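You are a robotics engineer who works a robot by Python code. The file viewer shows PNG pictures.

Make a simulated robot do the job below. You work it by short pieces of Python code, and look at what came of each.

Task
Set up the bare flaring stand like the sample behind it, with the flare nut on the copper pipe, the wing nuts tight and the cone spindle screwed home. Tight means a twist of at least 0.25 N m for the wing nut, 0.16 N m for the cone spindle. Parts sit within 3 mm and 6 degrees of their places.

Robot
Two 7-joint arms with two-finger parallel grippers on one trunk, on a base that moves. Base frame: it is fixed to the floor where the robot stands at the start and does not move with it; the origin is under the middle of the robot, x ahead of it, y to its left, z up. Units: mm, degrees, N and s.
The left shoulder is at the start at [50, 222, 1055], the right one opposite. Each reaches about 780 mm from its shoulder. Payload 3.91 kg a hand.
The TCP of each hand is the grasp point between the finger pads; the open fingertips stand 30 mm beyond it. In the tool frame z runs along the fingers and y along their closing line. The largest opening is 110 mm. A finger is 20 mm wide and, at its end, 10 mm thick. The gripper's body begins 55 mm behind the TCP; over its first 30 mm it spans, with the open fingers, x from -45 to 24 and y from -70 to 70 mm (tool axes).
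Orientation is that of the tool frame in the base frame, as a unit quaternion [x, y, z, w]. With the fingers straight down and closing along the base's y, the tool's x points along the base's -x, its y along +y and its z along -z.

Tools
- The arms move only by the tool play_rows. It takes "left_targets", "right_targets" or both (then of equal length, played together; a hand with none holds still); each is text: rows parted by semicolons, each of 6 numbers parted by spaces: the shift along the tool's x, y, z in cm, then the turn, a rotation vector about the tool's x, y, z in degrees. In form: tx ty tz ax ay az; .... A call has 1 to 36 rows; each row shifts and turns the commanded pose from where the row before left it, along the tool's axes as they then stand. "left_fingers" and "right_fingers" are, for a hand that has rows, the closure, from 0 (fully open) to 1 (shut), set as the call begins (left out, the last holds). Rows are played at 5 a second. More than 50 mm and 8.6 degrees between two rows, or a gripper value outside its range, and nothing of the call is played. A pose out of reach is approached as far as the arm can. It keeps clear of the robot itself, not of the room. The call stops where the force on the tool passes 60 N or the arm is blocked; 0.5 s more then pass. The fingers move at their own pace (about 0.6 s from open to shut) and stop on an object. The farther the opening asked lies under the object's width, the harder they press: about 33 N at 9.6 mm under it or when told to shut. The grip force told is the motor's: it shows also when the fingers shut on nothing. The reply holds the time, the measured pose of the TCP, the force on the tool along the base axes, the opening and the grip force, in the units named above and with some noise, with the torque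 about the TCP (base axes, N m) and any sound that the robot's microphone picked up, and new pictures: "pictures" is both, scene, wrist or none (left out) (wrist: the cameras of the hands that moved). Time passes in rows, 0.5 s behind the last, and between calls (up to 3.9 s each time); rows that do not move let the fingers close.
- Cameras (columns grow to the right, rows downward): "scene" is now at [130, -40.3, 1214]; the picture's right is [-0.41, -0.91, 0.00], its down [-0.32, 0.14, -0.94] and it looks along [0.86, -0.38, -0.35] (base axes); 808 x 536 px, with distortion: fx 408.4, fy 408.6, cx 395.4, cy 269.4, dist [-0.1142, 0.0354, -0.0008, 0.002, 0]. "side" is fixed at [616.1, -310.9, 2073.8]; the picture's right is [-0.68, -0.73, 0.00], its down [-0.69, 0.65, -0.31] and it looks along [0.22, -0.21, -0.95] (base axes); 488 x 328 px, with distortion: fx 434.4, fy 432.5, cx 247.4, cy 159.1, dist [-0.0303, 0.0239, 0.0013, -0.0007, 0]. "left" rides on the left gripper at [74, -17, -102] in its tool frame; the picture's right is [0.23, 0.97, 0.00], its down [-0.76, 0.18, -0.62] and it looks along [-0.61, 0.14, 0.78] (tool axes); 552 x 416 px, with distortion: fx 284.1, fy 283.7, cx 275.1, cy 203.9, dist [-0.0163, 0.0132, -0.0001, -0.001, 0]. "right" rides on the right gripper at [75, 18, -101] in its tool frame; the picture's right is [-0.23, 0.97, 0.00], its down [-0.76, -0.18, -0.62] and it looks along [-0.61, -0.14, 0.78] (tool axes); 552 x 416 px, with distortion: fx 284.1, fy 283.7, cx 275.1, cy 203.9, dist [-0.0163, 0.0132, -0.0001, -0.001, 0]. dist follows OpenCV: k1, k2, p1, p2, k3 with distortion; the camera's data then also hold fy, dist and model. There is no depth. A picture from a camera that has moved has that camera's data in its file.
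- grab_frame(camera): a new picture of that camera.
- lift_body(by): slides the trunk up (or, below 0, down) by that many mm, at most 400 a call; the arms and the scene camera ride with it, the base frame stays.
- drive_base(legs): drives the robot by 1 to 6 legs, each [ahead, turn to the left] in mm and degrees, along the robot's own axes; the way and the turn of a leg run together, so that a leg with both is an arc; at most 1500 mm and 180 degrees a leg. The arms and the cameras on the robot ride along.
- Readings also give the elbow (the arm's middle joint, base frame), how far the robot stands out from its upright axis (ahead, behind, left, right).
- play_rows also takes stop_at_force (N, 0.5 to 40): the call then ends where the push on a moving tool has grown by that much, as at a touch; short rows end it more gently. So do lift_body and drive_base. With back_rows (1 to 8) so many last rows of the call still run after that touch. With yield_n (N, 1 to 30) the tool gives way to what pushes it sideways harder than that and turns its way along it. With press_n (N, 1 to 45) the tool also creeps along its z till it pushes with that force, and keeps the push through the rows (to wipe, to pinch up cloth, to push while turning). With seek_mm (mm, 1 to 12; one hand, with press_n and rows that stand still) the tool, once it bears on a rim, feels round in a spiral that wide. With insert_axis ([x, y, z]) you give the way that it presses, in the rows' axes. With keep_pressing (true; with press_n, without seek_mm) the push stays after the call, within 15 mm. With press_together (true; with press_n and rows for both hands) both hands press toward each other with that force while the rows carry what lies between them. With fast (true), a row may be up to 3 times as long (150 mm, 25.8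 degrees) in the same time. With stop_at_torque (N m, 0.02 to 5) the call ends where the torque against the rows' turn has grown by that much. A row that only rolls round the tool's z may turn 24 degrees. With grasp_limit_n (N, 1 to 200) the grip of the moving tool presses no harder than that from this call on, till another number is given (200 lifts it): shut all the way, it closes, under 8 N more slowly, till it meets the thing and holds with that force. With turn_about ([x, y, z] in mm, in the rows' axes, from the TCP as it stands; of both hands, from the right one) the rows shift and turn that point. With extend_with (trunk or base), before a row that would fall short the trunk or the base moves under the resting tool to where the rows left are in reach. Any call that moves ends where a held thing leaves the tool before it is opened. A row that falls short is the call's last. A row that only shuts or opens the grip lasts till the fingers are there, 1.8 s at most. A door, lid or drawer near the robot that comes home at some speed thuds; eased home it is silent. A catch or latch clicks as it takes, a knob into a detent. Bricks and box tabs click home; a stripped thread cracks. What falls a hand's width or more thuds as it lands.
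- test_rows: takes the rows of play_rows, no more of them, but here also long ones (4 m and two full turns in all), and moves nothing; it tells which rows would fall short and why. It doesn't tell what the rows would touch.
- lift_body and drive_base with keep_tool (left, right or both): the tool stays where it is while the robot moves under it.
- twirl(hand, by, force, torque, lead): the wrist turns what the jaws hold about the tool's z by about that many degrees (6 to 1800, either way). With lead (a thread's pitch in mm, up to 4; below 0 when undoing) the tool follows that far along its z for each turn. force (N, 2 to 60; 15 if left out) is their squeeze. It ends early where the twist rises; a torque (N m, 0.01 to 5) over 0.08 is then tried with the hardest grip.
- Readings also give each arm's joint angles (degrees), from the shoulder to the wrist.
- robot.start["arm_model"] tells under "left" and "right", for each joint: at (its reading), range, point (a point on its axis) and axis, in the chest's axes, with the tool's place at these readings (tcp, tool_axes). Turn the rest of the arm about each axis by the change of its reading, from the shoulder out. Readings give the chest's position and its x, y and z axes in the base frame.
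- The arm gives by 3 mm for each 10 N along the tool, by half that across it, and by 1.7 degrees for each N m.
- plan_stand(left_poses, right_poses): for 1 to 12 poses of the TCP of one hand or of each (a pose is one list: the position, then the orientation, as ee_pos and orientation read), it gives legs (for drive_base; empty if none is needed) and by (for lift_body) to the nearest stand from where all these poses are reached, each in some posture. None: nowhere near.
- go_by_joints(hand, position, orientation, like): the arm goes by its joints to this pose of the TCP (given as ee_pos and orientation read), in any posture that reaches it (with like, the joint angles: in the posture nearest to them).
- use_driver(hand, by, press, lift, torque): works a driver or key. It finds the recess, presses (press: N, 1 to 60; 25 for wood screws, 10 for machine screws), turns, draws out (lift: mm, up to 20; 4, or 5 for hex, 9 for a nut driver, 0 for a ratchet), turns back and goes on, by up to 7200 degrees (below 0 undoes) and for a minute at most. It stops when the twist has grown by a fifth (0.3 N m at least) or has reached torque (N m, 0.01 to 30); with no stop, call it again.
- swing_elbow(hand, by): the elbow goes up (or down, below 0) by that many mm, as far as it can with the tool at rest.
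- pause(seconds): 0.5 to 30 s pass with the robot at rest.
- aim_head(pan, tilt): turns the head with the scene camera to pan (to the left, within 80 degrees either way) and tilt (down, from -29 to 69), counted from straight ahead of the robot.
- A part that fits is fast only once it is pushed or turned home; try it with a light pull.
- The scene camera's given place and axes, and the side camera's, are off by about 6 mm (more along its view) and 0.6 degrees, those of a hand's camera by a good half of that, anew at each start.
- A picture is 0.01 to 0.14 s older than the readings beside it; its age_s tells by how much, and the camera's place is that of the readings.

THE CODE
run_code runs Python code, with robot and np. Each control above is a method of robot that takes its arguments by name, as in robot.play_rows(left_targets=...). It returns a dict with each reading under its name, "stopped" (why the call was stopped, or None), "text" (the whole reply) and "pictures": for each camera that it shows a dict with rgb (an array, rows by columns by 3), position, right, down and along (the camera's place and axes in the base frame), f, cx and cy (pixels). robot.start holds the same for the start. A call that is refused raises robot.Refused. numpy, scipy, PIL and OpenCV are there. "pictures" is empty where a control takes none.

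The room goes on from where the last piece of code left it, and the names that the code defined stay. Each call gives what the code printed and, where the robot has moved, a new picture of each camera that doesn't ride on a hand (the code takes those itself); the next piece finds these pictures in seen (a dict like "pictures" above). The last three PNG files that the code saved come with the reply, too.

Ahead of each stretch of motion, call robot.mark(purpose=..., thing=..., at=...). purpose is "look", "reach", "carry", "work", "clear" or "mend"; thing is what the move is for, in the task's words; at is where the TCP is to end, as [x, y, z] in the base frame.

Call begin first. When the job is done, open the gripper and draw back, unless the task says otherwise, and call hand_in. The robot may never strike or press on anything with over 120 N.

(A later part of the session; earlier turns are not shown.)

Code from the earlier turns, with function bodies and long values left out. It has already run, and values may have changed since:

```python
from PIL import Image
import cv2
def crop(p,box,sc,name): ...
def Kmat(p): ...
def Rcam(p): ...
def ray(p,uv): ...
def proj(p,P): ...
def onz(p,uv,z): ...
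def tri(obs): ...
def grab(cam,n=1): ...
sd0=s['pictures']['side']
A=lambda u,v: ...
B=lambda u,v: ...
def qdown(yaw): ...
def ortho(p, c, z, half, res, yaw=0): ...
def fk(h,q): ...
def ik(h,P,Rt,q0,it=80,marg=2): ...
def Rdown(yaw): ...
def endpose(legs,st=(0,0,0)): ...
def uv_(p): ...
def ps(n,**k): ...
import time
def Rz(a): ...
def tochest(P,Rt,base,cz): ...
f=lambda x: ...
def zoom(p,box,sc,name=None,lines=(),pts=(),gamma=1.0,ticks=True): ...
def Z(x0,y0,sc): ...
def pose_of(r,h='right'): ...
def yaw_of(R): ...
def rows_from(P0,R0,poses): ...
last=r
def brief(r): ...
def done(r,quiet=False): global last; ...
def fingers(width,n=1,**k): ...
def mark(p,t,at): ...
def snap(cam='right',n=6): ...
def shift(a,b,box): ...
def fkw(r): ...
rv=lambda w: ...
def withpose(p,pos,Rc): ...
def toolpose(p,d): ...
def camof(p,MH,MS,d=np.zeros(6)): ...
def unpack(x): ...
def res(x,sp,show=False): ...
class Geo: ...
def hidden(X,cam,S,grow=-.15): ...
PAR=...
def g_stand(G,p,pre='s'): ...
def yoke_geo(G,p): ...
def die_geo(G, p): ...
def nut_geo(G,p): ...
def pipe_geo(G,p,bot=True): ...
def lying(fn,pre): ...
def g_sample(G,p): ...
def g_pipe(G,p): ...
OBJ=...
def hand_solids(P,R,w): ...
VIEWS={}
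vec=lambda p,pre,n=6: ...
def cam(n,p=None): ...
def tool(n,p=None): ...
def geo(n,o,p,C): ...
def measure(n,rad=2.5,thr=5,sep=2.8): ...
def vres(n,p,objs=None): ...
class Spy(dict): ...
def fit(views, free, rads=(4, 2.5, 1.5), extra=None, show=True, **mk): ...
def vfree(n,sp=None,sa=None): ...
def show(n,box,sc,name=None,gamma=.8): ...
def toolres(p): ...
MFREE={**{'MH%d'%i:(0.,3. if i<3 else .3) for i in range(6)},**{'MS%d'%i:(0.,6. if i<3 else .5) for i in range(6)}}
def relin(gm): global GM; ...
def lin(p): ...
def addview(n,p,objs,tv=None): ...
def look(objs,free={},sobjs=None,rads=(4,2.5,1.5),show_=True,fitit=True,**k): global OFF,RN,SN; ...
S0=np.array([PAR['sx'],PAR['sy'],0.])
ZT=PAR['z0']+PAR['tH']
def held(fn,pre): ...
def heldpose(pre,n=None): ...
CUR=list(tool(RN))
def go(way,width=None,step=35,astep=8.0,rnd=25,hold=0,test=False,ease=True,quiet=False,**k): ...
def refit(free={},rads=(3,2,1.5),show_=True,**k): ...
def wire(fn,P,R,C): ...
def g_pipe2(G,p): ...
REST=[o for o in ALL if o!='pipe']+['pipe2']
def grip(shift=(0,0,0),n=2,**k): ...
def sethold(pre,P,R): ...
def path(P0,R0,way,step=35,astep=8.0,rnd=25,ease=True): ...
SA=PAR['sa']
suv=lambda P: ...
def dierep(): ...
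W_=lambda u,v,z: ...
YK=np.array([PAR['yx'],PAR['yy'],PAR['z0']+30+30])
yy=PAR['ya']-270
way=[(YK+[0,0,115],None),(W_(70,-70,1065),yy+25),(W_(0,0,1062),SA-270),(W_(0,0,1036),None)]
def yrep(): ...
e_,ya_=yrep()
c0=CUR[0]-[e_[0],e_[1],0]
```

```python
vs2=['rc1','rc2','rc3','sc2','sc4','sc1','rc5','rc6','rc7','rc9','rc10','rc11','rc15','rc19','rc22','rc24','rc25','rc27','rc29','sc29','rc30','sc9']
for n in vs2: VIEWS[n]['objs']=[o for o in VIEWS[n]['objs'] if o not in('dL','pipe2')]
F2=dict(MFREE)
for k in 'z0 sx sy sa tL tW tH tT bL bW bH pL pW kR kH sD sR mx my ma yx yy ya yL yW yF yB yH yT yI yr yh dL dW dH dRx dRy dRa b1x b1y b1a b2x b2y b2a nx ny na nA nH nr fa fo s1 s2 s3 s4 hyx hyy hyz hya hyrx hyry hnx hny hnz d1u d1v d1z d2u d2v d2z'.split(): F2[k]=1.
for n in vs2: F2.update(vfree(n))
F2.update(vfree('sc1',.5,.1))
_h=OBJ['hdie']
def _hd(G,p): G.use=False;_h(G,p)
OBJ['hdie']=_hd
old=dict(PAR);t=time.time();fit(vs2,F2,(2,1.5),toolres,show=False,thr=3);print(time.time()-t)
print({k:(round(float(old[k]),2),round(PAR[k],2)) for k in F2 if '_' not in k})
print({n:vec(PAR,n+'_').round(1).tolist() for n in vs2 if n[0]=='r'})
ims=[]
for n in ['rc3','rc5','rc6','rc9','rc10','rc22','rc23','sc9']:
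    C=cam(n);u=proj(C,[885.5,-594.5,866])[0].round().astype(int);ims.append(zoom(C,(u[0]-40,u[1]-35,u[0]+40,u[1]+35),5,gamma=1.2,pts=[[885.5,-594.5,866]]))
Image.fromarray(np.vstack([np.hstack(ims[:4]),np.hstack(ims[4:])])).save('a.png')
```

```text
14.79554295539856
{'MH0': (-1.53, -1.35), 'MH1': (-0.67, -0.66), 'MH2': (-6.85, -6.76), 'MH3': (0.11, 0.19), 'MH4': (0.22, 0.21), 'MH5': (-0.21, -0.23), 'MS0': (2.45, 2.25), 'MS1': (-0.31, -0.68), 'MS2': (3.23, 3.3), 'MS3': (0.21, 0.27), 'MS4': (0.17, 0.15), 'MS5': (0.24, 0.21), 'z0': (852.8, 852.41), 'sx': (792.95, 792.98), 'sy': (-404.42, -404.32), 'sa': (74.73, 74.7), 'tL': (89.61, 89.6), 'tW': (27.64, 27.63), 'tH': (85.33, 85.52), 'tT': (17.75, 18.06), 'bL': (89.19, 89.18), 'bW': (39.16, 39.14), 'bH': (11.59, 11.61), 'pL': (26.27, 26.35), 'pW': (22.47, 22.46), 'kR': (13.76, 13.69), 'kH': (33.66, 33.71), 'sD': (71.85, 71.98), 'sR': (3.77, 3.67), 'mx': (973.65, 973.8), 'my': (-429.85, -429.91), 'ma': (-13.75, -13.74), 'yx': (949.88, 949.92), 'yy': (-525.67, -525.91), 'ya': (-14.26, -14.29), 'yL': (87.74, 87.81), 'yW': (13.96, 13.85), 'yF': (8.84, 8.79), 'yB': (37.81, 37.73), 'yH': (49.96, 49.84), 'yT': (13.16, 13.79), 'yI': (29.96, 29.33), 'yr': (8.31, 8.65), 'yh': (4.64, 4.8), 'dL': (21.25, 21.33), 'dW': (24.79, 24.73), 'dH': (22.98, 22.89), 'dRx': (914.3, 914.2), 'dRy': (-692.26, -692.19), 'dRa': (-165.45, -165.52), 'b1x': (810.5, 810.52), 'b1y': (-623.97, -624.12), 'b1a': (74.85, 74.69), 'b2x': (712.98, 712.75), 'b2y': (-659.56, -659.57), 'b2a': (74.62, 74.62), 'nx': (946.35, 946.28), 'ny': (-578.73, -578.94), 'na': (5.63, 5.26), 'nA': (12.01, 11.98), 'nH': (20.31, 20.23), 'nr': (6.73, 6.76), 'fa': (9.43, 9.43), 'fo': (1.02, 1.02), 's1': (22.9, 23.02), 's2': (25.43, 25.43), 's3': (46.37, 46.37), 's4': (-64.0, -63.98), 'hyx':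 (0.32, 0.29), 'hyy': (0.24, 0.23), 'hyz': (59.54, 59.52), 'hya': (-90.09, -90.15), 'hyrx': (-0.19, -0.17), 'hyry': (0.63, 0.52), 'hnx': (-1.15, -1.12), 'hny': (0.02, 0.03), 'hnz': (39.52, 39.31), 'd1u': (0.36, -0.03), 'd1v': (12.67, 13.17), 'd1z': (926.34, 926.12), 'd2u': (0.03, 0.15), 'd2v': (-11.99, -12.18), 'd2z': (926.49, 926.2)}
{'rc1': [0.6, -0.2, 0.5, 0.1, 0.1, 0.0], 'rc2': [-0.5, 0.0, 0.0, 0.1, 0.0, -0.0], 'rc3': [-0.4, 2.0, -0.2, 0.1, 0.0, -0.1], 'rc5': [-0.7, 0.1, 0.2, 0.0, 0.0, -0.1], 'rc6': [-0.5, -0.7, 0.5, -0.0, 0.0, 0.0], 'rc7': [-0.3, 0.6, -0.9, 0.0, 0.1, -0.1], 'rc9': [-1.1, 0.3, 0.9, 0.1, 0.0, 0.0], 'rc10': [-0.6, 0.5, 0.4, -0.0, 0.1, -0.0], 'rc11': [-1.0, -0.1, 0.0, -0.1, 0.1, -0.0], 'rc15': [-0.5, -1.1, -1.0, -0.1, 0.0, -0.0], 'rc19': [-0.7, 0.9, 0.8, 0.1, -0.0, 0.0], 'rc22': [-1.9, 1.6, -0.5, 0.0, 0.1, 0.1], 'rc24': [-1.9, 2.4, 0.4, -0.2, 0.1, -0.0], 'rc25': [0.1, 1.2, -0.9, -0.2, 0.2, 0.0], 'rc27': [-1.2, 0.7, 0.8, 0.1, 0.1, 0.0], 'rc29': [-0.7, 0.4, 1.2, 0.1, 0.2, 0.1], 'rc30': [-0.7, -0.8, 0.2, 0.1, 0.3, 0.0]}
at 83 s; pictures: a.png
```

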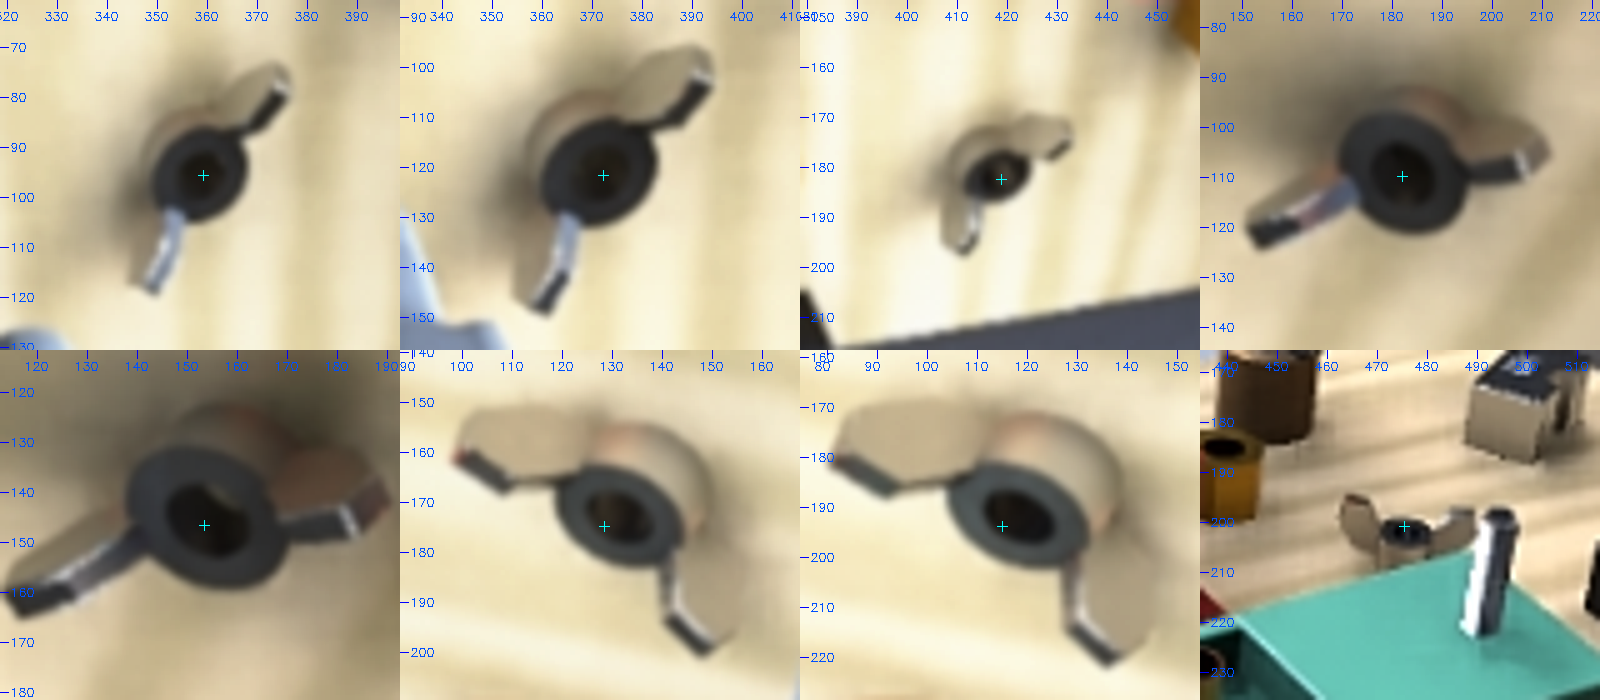

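```python
S0=np.array([PAR['sx'],PAR['sy'],0.]);ZT=PAR['z0']+PAR['tH'];SA=PAR['sa'];VV=Rz(SA)@[1,0,0];UU=Rz(SA)@[0,-1,0];CUR[:]=tool('rc30')
def wing_geo(G,p):  # origin under the hub, x along the wings
    G.circ([0,0,p['wH']],p['wr'],24);G.cyl(0,0,p['wQ'],0,p['wH'],40,5,bot=False,sil=False)
    for sg in (-1,1):
        x0,x1=sorted([sg*p['w0'],sg*p['w1']]);G.box(x0,x1,-p['wt'],p['wt'],p['wT']-.3,p['wT'],(4,3),nz=1,bot=False,ver=False) if False else None
        for y in (-1,1): G.line([x0,y*p['wt'],p['wT']],[x1,y*p['wt'],p['wT']],5)
        x0,x1=sorted([sg*8.3,sg*19]);G.sbox(x0,x1,-2.5,2.5,6,p['wT']-1.5)
PAR.update(wH=13.,wr=4.,wQ=8.,w0=14.,w1=18.,wt=1.5,wT=24.,wRx=885.3,wRy=-594.2,wRa=35.)
OBJ['wR']=lying(wing_geo,'wR');wv=['rc3','rc5','rc6','rc9','rc10','rc22','sc9']
for n in wv: VIEWS[n]['objs'].append('wR')
def zz(n,i,j,u,v):
    c=proj(cam(n),[885.5,-594.5,866])[0].round().astype(int);return cam(n),Z(c[0]-40,c[1]-35,5)(u-400*i,v-350*j)
A1=tri([zz('rc5',1,0,689,103),zz('rc9',3,0,1533,160),zz('rc10',0,1,368,512),zz('rc22',1,1,486,471)]);A2=tri([zz('rc5',1,0,549,293),zz('rc9',3,0,1272,230),zz('rc10',0,1,42,597),zz('rc22',1,1,693,635)])
print(A1,A2);d_=A1[0]-A2[0];PAR.update(wRa=np.degrees(np.arctan2(d_[1],d_[0])),wT=(A1[0][2]+A2[0][2])/2-PAR['z0'],w0=np.linalg.norm(d_)/2-2,w1=np.linalg.norm(d_)/2+2)
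fit(wv,dict(wH=2.,wr=1.,wQ=1.,wRx=1.,wRy=1.,wRa=2.,wT=1.,wt=.5),(2,1.5,1.5),thr=2,show=False)
print({k:round(PAR[k],2) for k in PAR if k[0]=='w'})
def plane(C,O,ex,ey,w,hh,res):
    X,Y=np.meshgrid(np.arange(-w,w,res),np.arange(hh,-4,-res));uv=proj(C,(O+X[...,None]*ex+Y[...,None]*ey).reshape(-1,3)).reshape(*X.shape,2).astype(np.float32)
    a=cv2.remap(C['rgb'],uv[...,0],uv[...,1],cv2.INTER_CUBIC)
    for x in range(-int(w//5)*5,int(w),5): a[::4,int((x+w)/res)]=(0,0,255)
    for y in range(0,int(hh),5): a[int((hh-y)/res),::4]=(0,0,255)
    return a
O=np.array([PAR['wRx'],PAR['wRy'],PAR['z0']]);ex=Rz(PAR['wRa'])@[1,0,0];ims=[]
for n in ('rc22','sc9','rc10','sc1'):
    C=cam(n);nn=np.cross(ex,[0,0,1]);ims.append(plane(C,O+nn*1.5*np.sign(nn@(C['position']-O)),ex,np.array([0,0,1]),27,32,.08))
Image.fromarray(np.vstack([np.hstack(ims[:2]),np.hstack(ims[2:])])).save('a.png')
zoom(cam('sc9'),(205,250,250,295),14,'b.png');zoom(cam('rc1'),(335,150,375,190),14,'c.png');
```

```text
(array([ 899.51, -585.47,  870.97]), [2.4, 2.2, 2.5, 2.4]) (array([ 872.54, -604.85,  872.36]), [0.1, 0.2, 0.3, 0.1])
{'wH': 11.12, 'wr': 4.24, 'wQ': 8.39, 'w0': np.float64(14.62), 'w1': np.float64(18.62), 'wt': 1.68, 'wT': 20.58, 'wRx': 885.24, 'wRy': -595.44, 'wRa': 36.03}
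at 83 s; pictures: a.png, b.png, c.png
```

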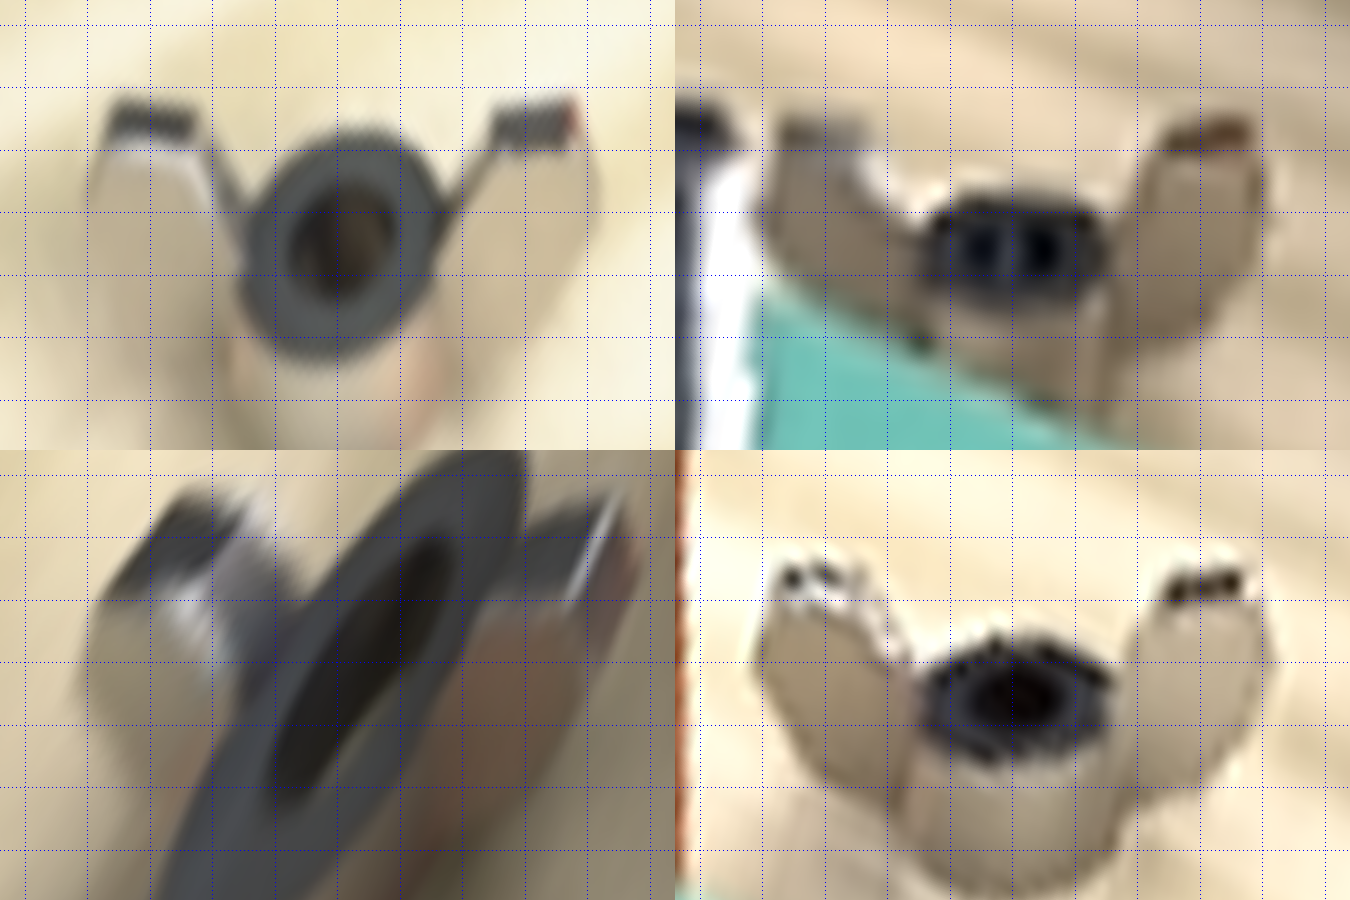

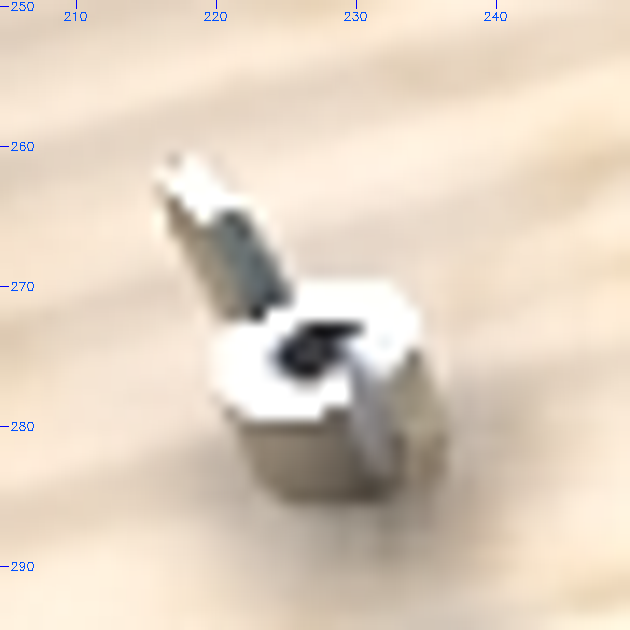

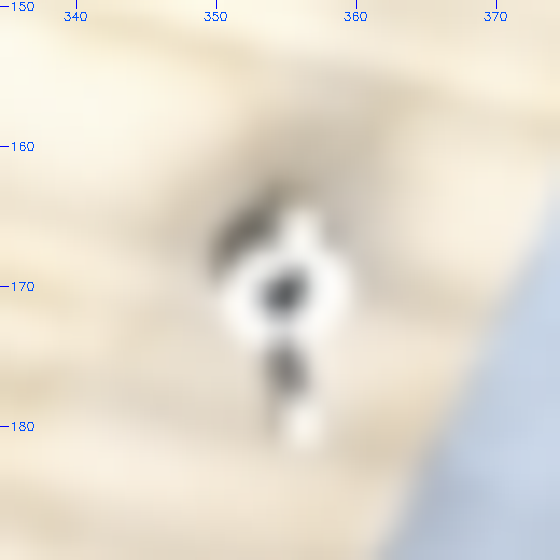

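```python
PAR.update(w0=12.5,w1=18.5)
X,e_=tri([(cam('sc9'),(226.7,274.3)),(cam('rc1'),(354.9,170.5))]);d_=onz(cam('rc1'),(356.2,179.8),PAR['z0']+20.5)-X;print(X,e_,d_)
PAR.update(wLx=X[0],wLy=X[1],wLa=np.degrees(np.arctan2(d_[1],d_[0])));print(PAR['wLa'])
OBJ['wL']=lying(wing_geo,'wL')
OBJ['yoke2']=lambda G,p:yoke_geo(G.at(np.array([p['sx'],p['sy'],p['z0']+p['tH']])+p['ku']*UU+p['kv']*VV,Rz(p['sa']+p['ka'])),p);PAR.update(ku=-.5,kv=0.,ka=0.)
REST+=['wL','wR','yoke2']
WL=np.array([PAR['wLx'],PAR['wLy'],PAR['z0']+3.5+30]);yw=PAR['wLa']-180
c0=CUR[0].copy()
way=[(c0+[0,0,30],None),(c0+[3,5,60],None),([WL[0]-40,WL[1]-5,1050],yw),([WL[0],WL[1],990],yw),([WL[0],WL[1],918],None)]
go(way+[(WL,None)],test=True,step=30,rnd=35)
```

```text
[ 971.64 -242.85  864.75] [0.1, 0.1] [16.5   2.71  8.16]
9.314419660310772
19 every row is in reach
at 83 s; pictures: scene, side
```

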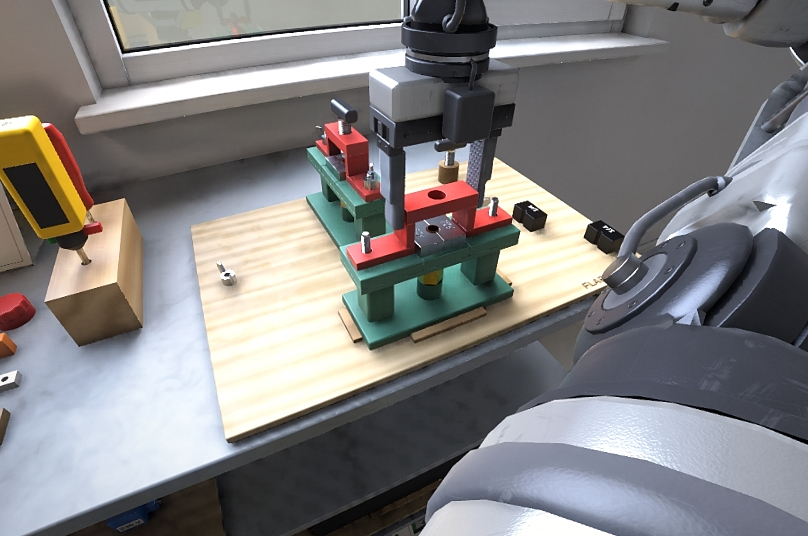

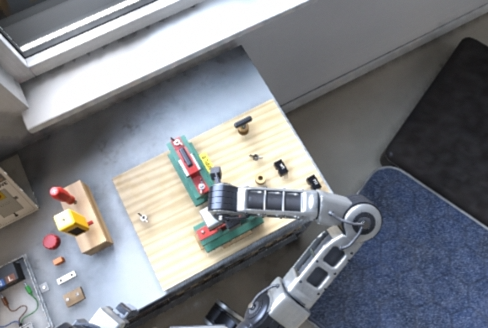

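```python
mark('clear','yoke',c0+[0,0,35])
done(robot.play_rows(right_targets='0.05 0 0 0 0 0',right_fingers=1-94/110),True);CUR[0]=CUR[0]+CUR[1]@[.5,0,0]
go([(c0+[0,0,32],None)],step=14,quiet=True)
mark('reach','wing nut',WL)
go(way[1:],width=34,step=30,rnd=35,hold=1)
look(REST,dict(wLx=1.,wLy=1.,wLa=3.,ku=.5,kv=.5,ka=.3));print('nut in tool',CUR[1].T@(WL-CUR[0]),last['right_elbow'])
show(RN,(0,0,552,260),2.8,'a.png');show(SN,(130,50,530,400),3.3,'b.png');
```

```text
t 88.2 P [ 972.9 -244.9  917. ] yaw -170.82 tilt [ 0.24 -0.1 ] F [-0.2, 0.3, -0.1] T [-0.02, 0.02, -0.01] w 34.2 gf 0.1 
   q [-52.7, 142.3, 45.3, 93.1, -61.0, 71.2, 40.3] chest [459.6, -102.0, 1054.7] stop None
   | right joints allow a turn about the tool's z of: [130.0, -210.0]
rc31 off [-1.15  0.65  0.77 -0.02 -0.02 -0.03] scene [0.07 0.03 0.12] true TCP [ 971.75 -244.25  917.77] {'wLx': 972.5, 'wLy': -243.66, 'wLa': 7.21, 'ku': -0.72, 'kv': -0.29, 'ka': 0.14}
    rc31 {'sample': (28, 0.13), 'wL': (65, 0.09)}
    sc31 {'stand': (285, 0.14), 'sample': (352, 0.19), 'b1': (55, 0.09), 'b2': (59, 0.37), 'nut2': (7, 0.09), 'd1': (12, 0.28), 'd2': (17, 0.21), 'wL': (5, 0.09), 'yoke2': (259, 0.12)}
    true-expected [ 0.11 -1.4  -0.23]
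nut in tool [-0.02 -1.49 31.85] [778.5, -441.9, 1191.0]
at 88 s; pictures: scene, side, a.png, b.png
```

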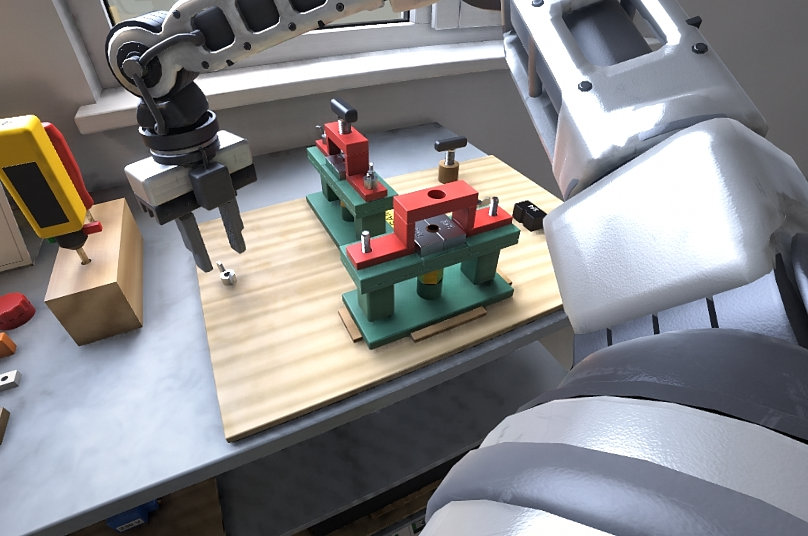

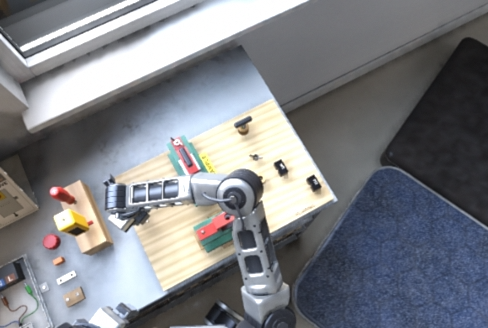

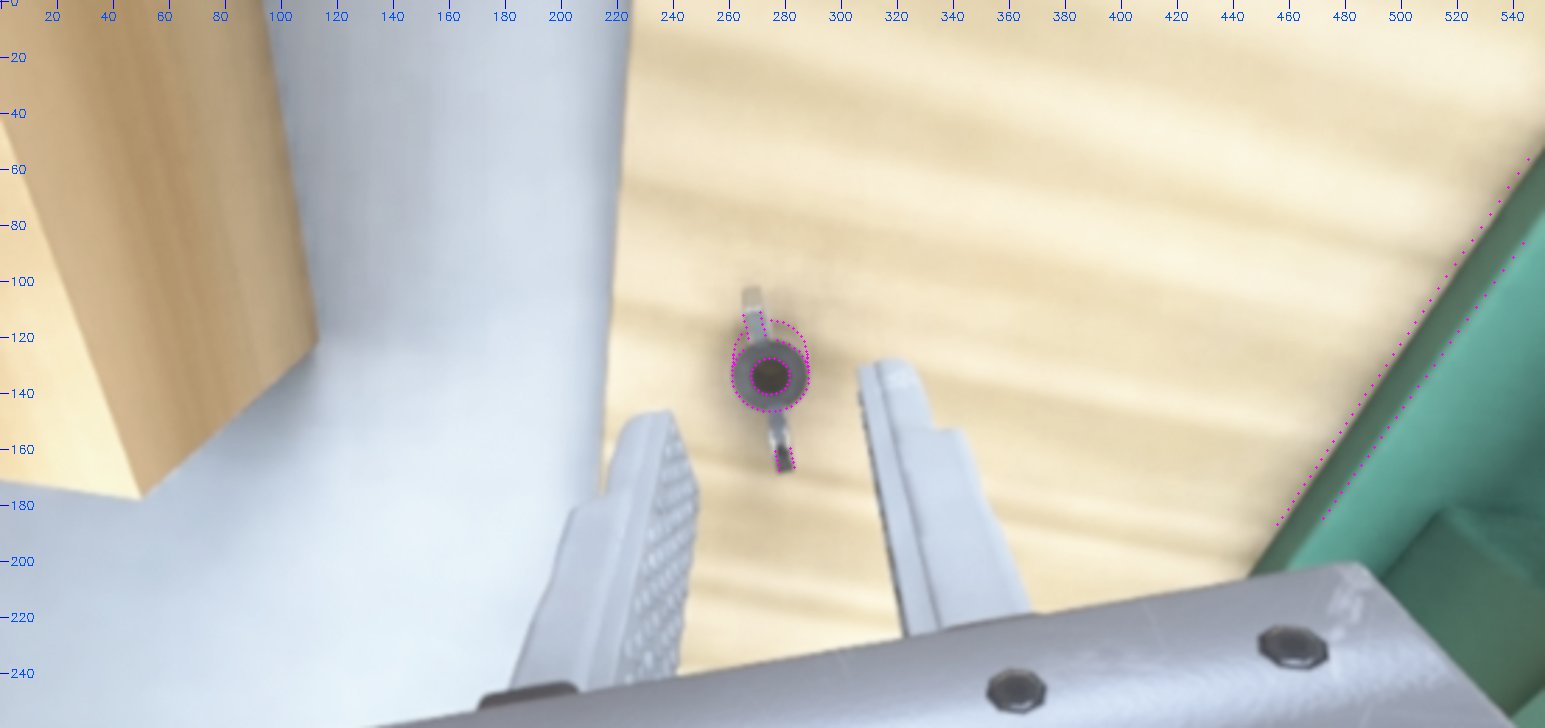

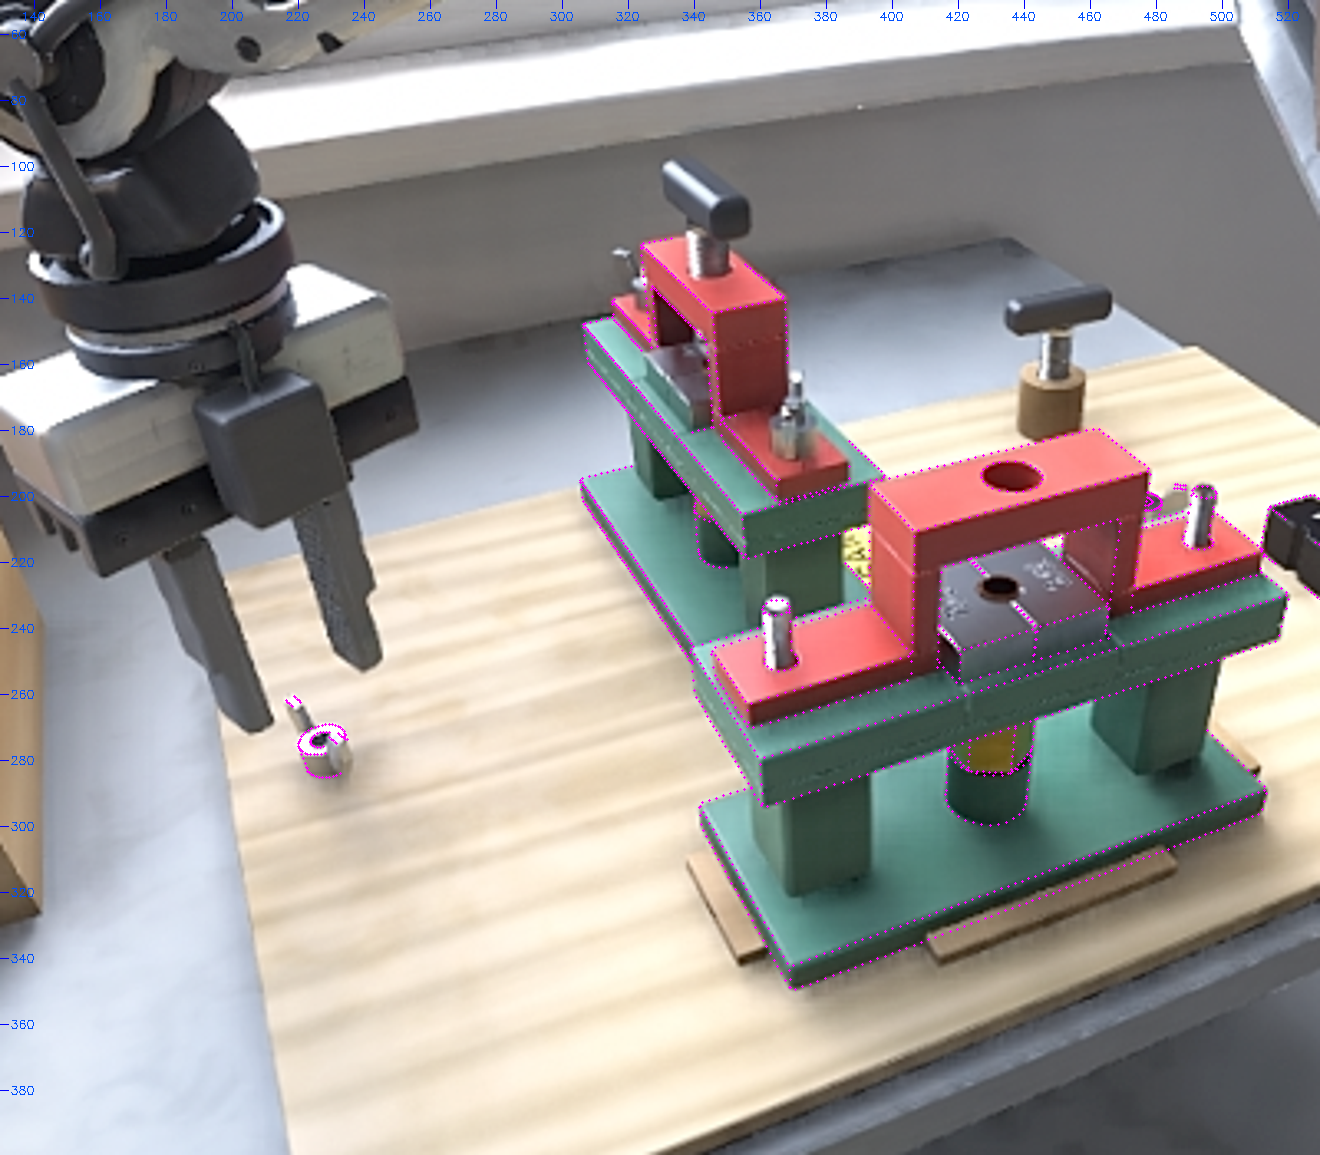

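```python
print('driver',tri([(cam('sc1'),(302,259)),(sd0,(64,221))]))
WL=np.array([PAR['wLx'],PAR['wLy'],PAR['z0']+3.5+30]);yw=PAR['wLa']-180
go([(WL+[0,0,24],yw),(WL+[0,0,.5],None)],step=5,rnd=3,stop_at_force=5)
look(REST,dict(wLx=.3,wLy=.3,wLa=1.));WL[:2]=PAR['wLx'],PAR['wLy'];print('nut in tool',CUR[1].T@(WL-CUR[0]))
assert np.linalg.norm(WL-CUR[0])<3.5
grip((WL-CUR[0])*.8,n=3)
assert 14<last['right_grip_width']<19
sethold('hw',[PAR['wLx'],PAR['wLy'],PAR['z0']],Rz(PAR['wLa']));OBJ['hwing']=held(wing_geo,'hw');REST.remove('wL')
HW=dict(hwx=1.,hwy=.3,hwz=.7,hwa=2.,hwry=1.5)
look(REST+['hwing'],HW)
show(RN,(200,100,360,230),7,'a.png');show(SN,(180,220,280,310),8,'b.png');
way=[(WL+[0,0,130],None),(W_(0,72,1045),-20),(W_(0,72,1011),None)]
go(way+[(W_(0,72,985),None)],step=30,rnd=30,test=True)
```

```text
driver (array([1037.1, -118. , 1065. ]), [0.7, 0.7])
t 90.0 P [ 972.2 -243.3  886.4] yaw -172.55 tilt [ 0.13 -0.22] F [-0.4, 0.5, -0.1] T [-0.01, -0.02, -0.02] w 34.2 gf 0.0 
   q [-55.5, 142.9, 43.4, 93.7, -62.6, 66.9, 42.7] chest [459.6, -102.0, 1054.7] stop None
   | right joints allow a turn about the tool's z of: [130.0, -220.0]
rc32 off [-0.03 -0.59  0.56 -0.02 -0.    0.01] scene [0.06 0.   0.11] true TCP [ 972.17 -243.89  886.96] {'wLx': 972.54, 'wLy': -243.65, 'wLa': 6.31}
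    rc32 {'sample': (4, 0.19), 'wL': (66, 0.07)}
    sc32 {'stand': (286, 0.14), 'sample': (350, 0.19), 'b1': (51, 0.1), 'b2': (60, 0.42), 'nut2': (7, 0.06), 'd1': (13, 0.26), 'd2': (17, 0.21), 'wL': (5, 0.07), 'yoke2': (258, 0.12)}
    true-expected [-0.33 -0.23  0.55]
nut in tool [ 0.4  -0.2   1.05]
t 91.0 P [ 972.1 -242.9  886.3] yaw -172.55 tilt [ 0.24 -0.21] F [-0.6, 0.4, 2.0] T [0.03, -0.01, -0.02] w 15.8 gf 33.4 
   q [-55.5, 143.0, 43.4, 93.7, -62.6, 66.8, 42.8] chest [459.4, -101.9, 1054.7] stop None
   | right_mean force: [0.03, -0.29, 2.38]
   | right joints allow a turn about the tool's z of: [130.0, -220.0]
rc33 off [-0.03 -0.6   0.44 -0.01  0.    0.  ] scene [0.08 0.   0.08] true TCP [ 972.07 -243.5   886.74] {'hwx': 0.59, 'hwy': 0.29, 'hwz': 34.07, 'hwa': 177.92, 'hwry': -0.0}
    rc33 {'sample': (4, 0.03), 'hwing': (54, 0.15)}
    sc33 {'stand': (286, 0.15), 'sample': (351, 0.18), 'b1': (56, 0.12), 'b2': (62, 0.39), 'nut2': (7, 0.05), 'd1': (13, 0.28), 'd2': (17, 0.3), 'yoke2': (258, 0.11), 'hwing': (1, 0.07)}
    true-expected [-0.4   0.2   0.62]
29 every row is in reach
at 91 s; pictures: scene, side, a.png, b.png
```

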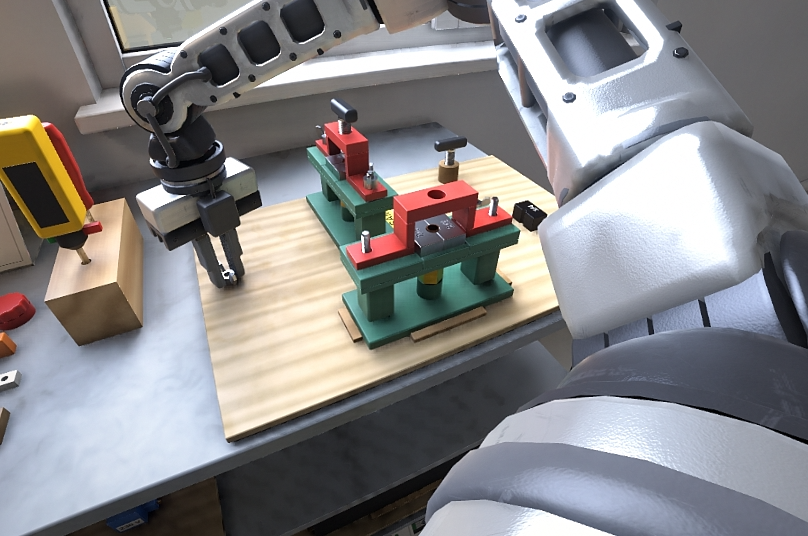

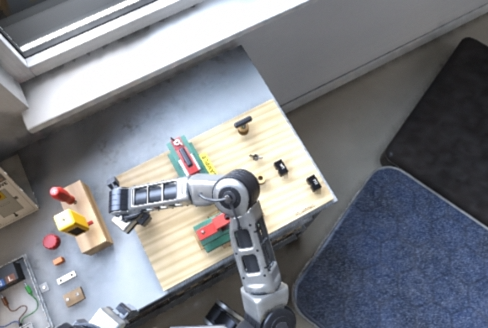

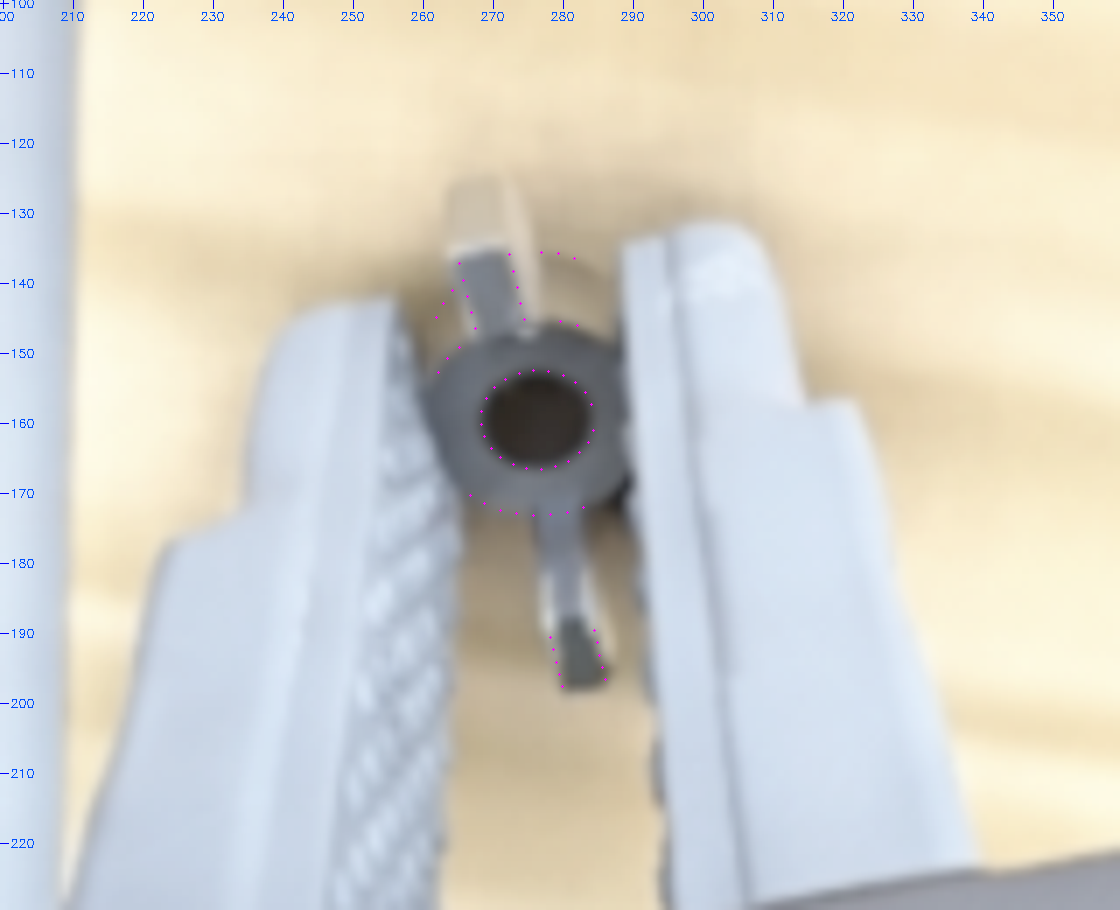

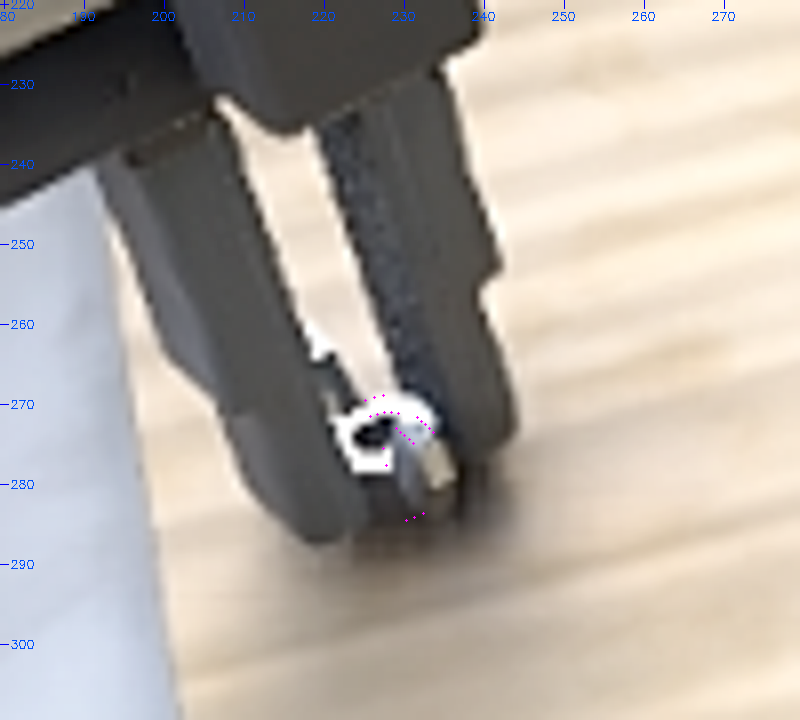

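```python
mark('carry','wing nut',W_(0,72,995))
go(way,step=30,rnd=30,hold=1)
look(REST+['hwing'],{**{k:v*.6 for k,v in HW.items()},'hwry':2.,'sx':.2,'sy':.2})
def stud(sg): return np.array([PAR['sx'],PAR['sy'],0])+Rz(PAR['sa'])@[sg*72,0,0]
def wrep(sg):
    P,R=heldpose('hw');print('nut bottom - stud',P-stud(sg),'tilt',np.degrees(R[:2,2]),'TCP - stud',CUR[0]-stud(sg),'tool tilt',np.degrees(CUR[1][:2,2]));return P-stud(sg)
wrep(1)
print('stud top',tri([(cam('sc2'),Z(325,170,6.5)(263,417)),(cam('rc30'),Z(100,20,4.2)(237,652)),(cam('rc19'),Z(150,40,5)(484,42)),(cam('rc8'),Z(100,0,4)(484,32))]))
show(RN,(150,40,400,220),5,'a.png');show(SN,(310,150,440,290),8,'b.png');
```

```text
t 96.9 P [ 813.  -332.8 1010. ] yaw -20.04 tilt [-0.34  0.06] F [-0.3, -0.3, -0.3] T [0.02, 0.01, 0.0] w 15.8 gf 32.7 
   q [-36.6, 106.9, 63.3, 125.7, -63.5, 101.9, -97.5] chest [458.7, -100.4, 1054.0] stop None
   | right joints allow a turn about the tool's z of: [270.0, -70.0]
rc34 off [-0.4  -0.87 -0.4  -0.09 -0.1  -0.07] scene [ 0.08 -0.11  0.08] true TCP [ 812.6  -333.67 1009.6 ] {'hwx': 0.48, 'hwy': 0.28, 'hwz': 34.24, 'hwa': 178.53, 'hwry': 0.15, 'sx': 793.07, 'sy': -404.41}
    rc34 {'stand': (160, 0.16), 'sample': (5, 0.11), 'b1': (64, 0.1), 'b2': (2, 0.22), 'd1': (10, 0.25), 'd2': (11, 0.1), 'yoke2': (231, 0.12), 'hwing': (50, 0.22)}
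    sc34 {'stand': (278, 0.14), 'sample': (125, 0.11), 'b1': (55, 0.08), 'b2': (51, 0.19), 'nut2': (7, 0.09), 'd1': (13, 0.37), 'd2': (17, 0.32), 'yoke2': (257, 0.12), 'hwing': (10, 0.15)}
    true-expected [ 0.62  1.2  -1.4 ]
nut bottom - stud [  0.03   1.7  975.36] tilt [ 0.38 -0.03] TCP - stud [   0.53    1.29 1009.6 ] tool tilt [-0.24 -0.02]
stud top (array([ 811.88, -335.33,  965.8 ]), [0.3, 0.8, 0.3, 0.7])
at 97 s; pictures: scene, side, a.png, b.png
```

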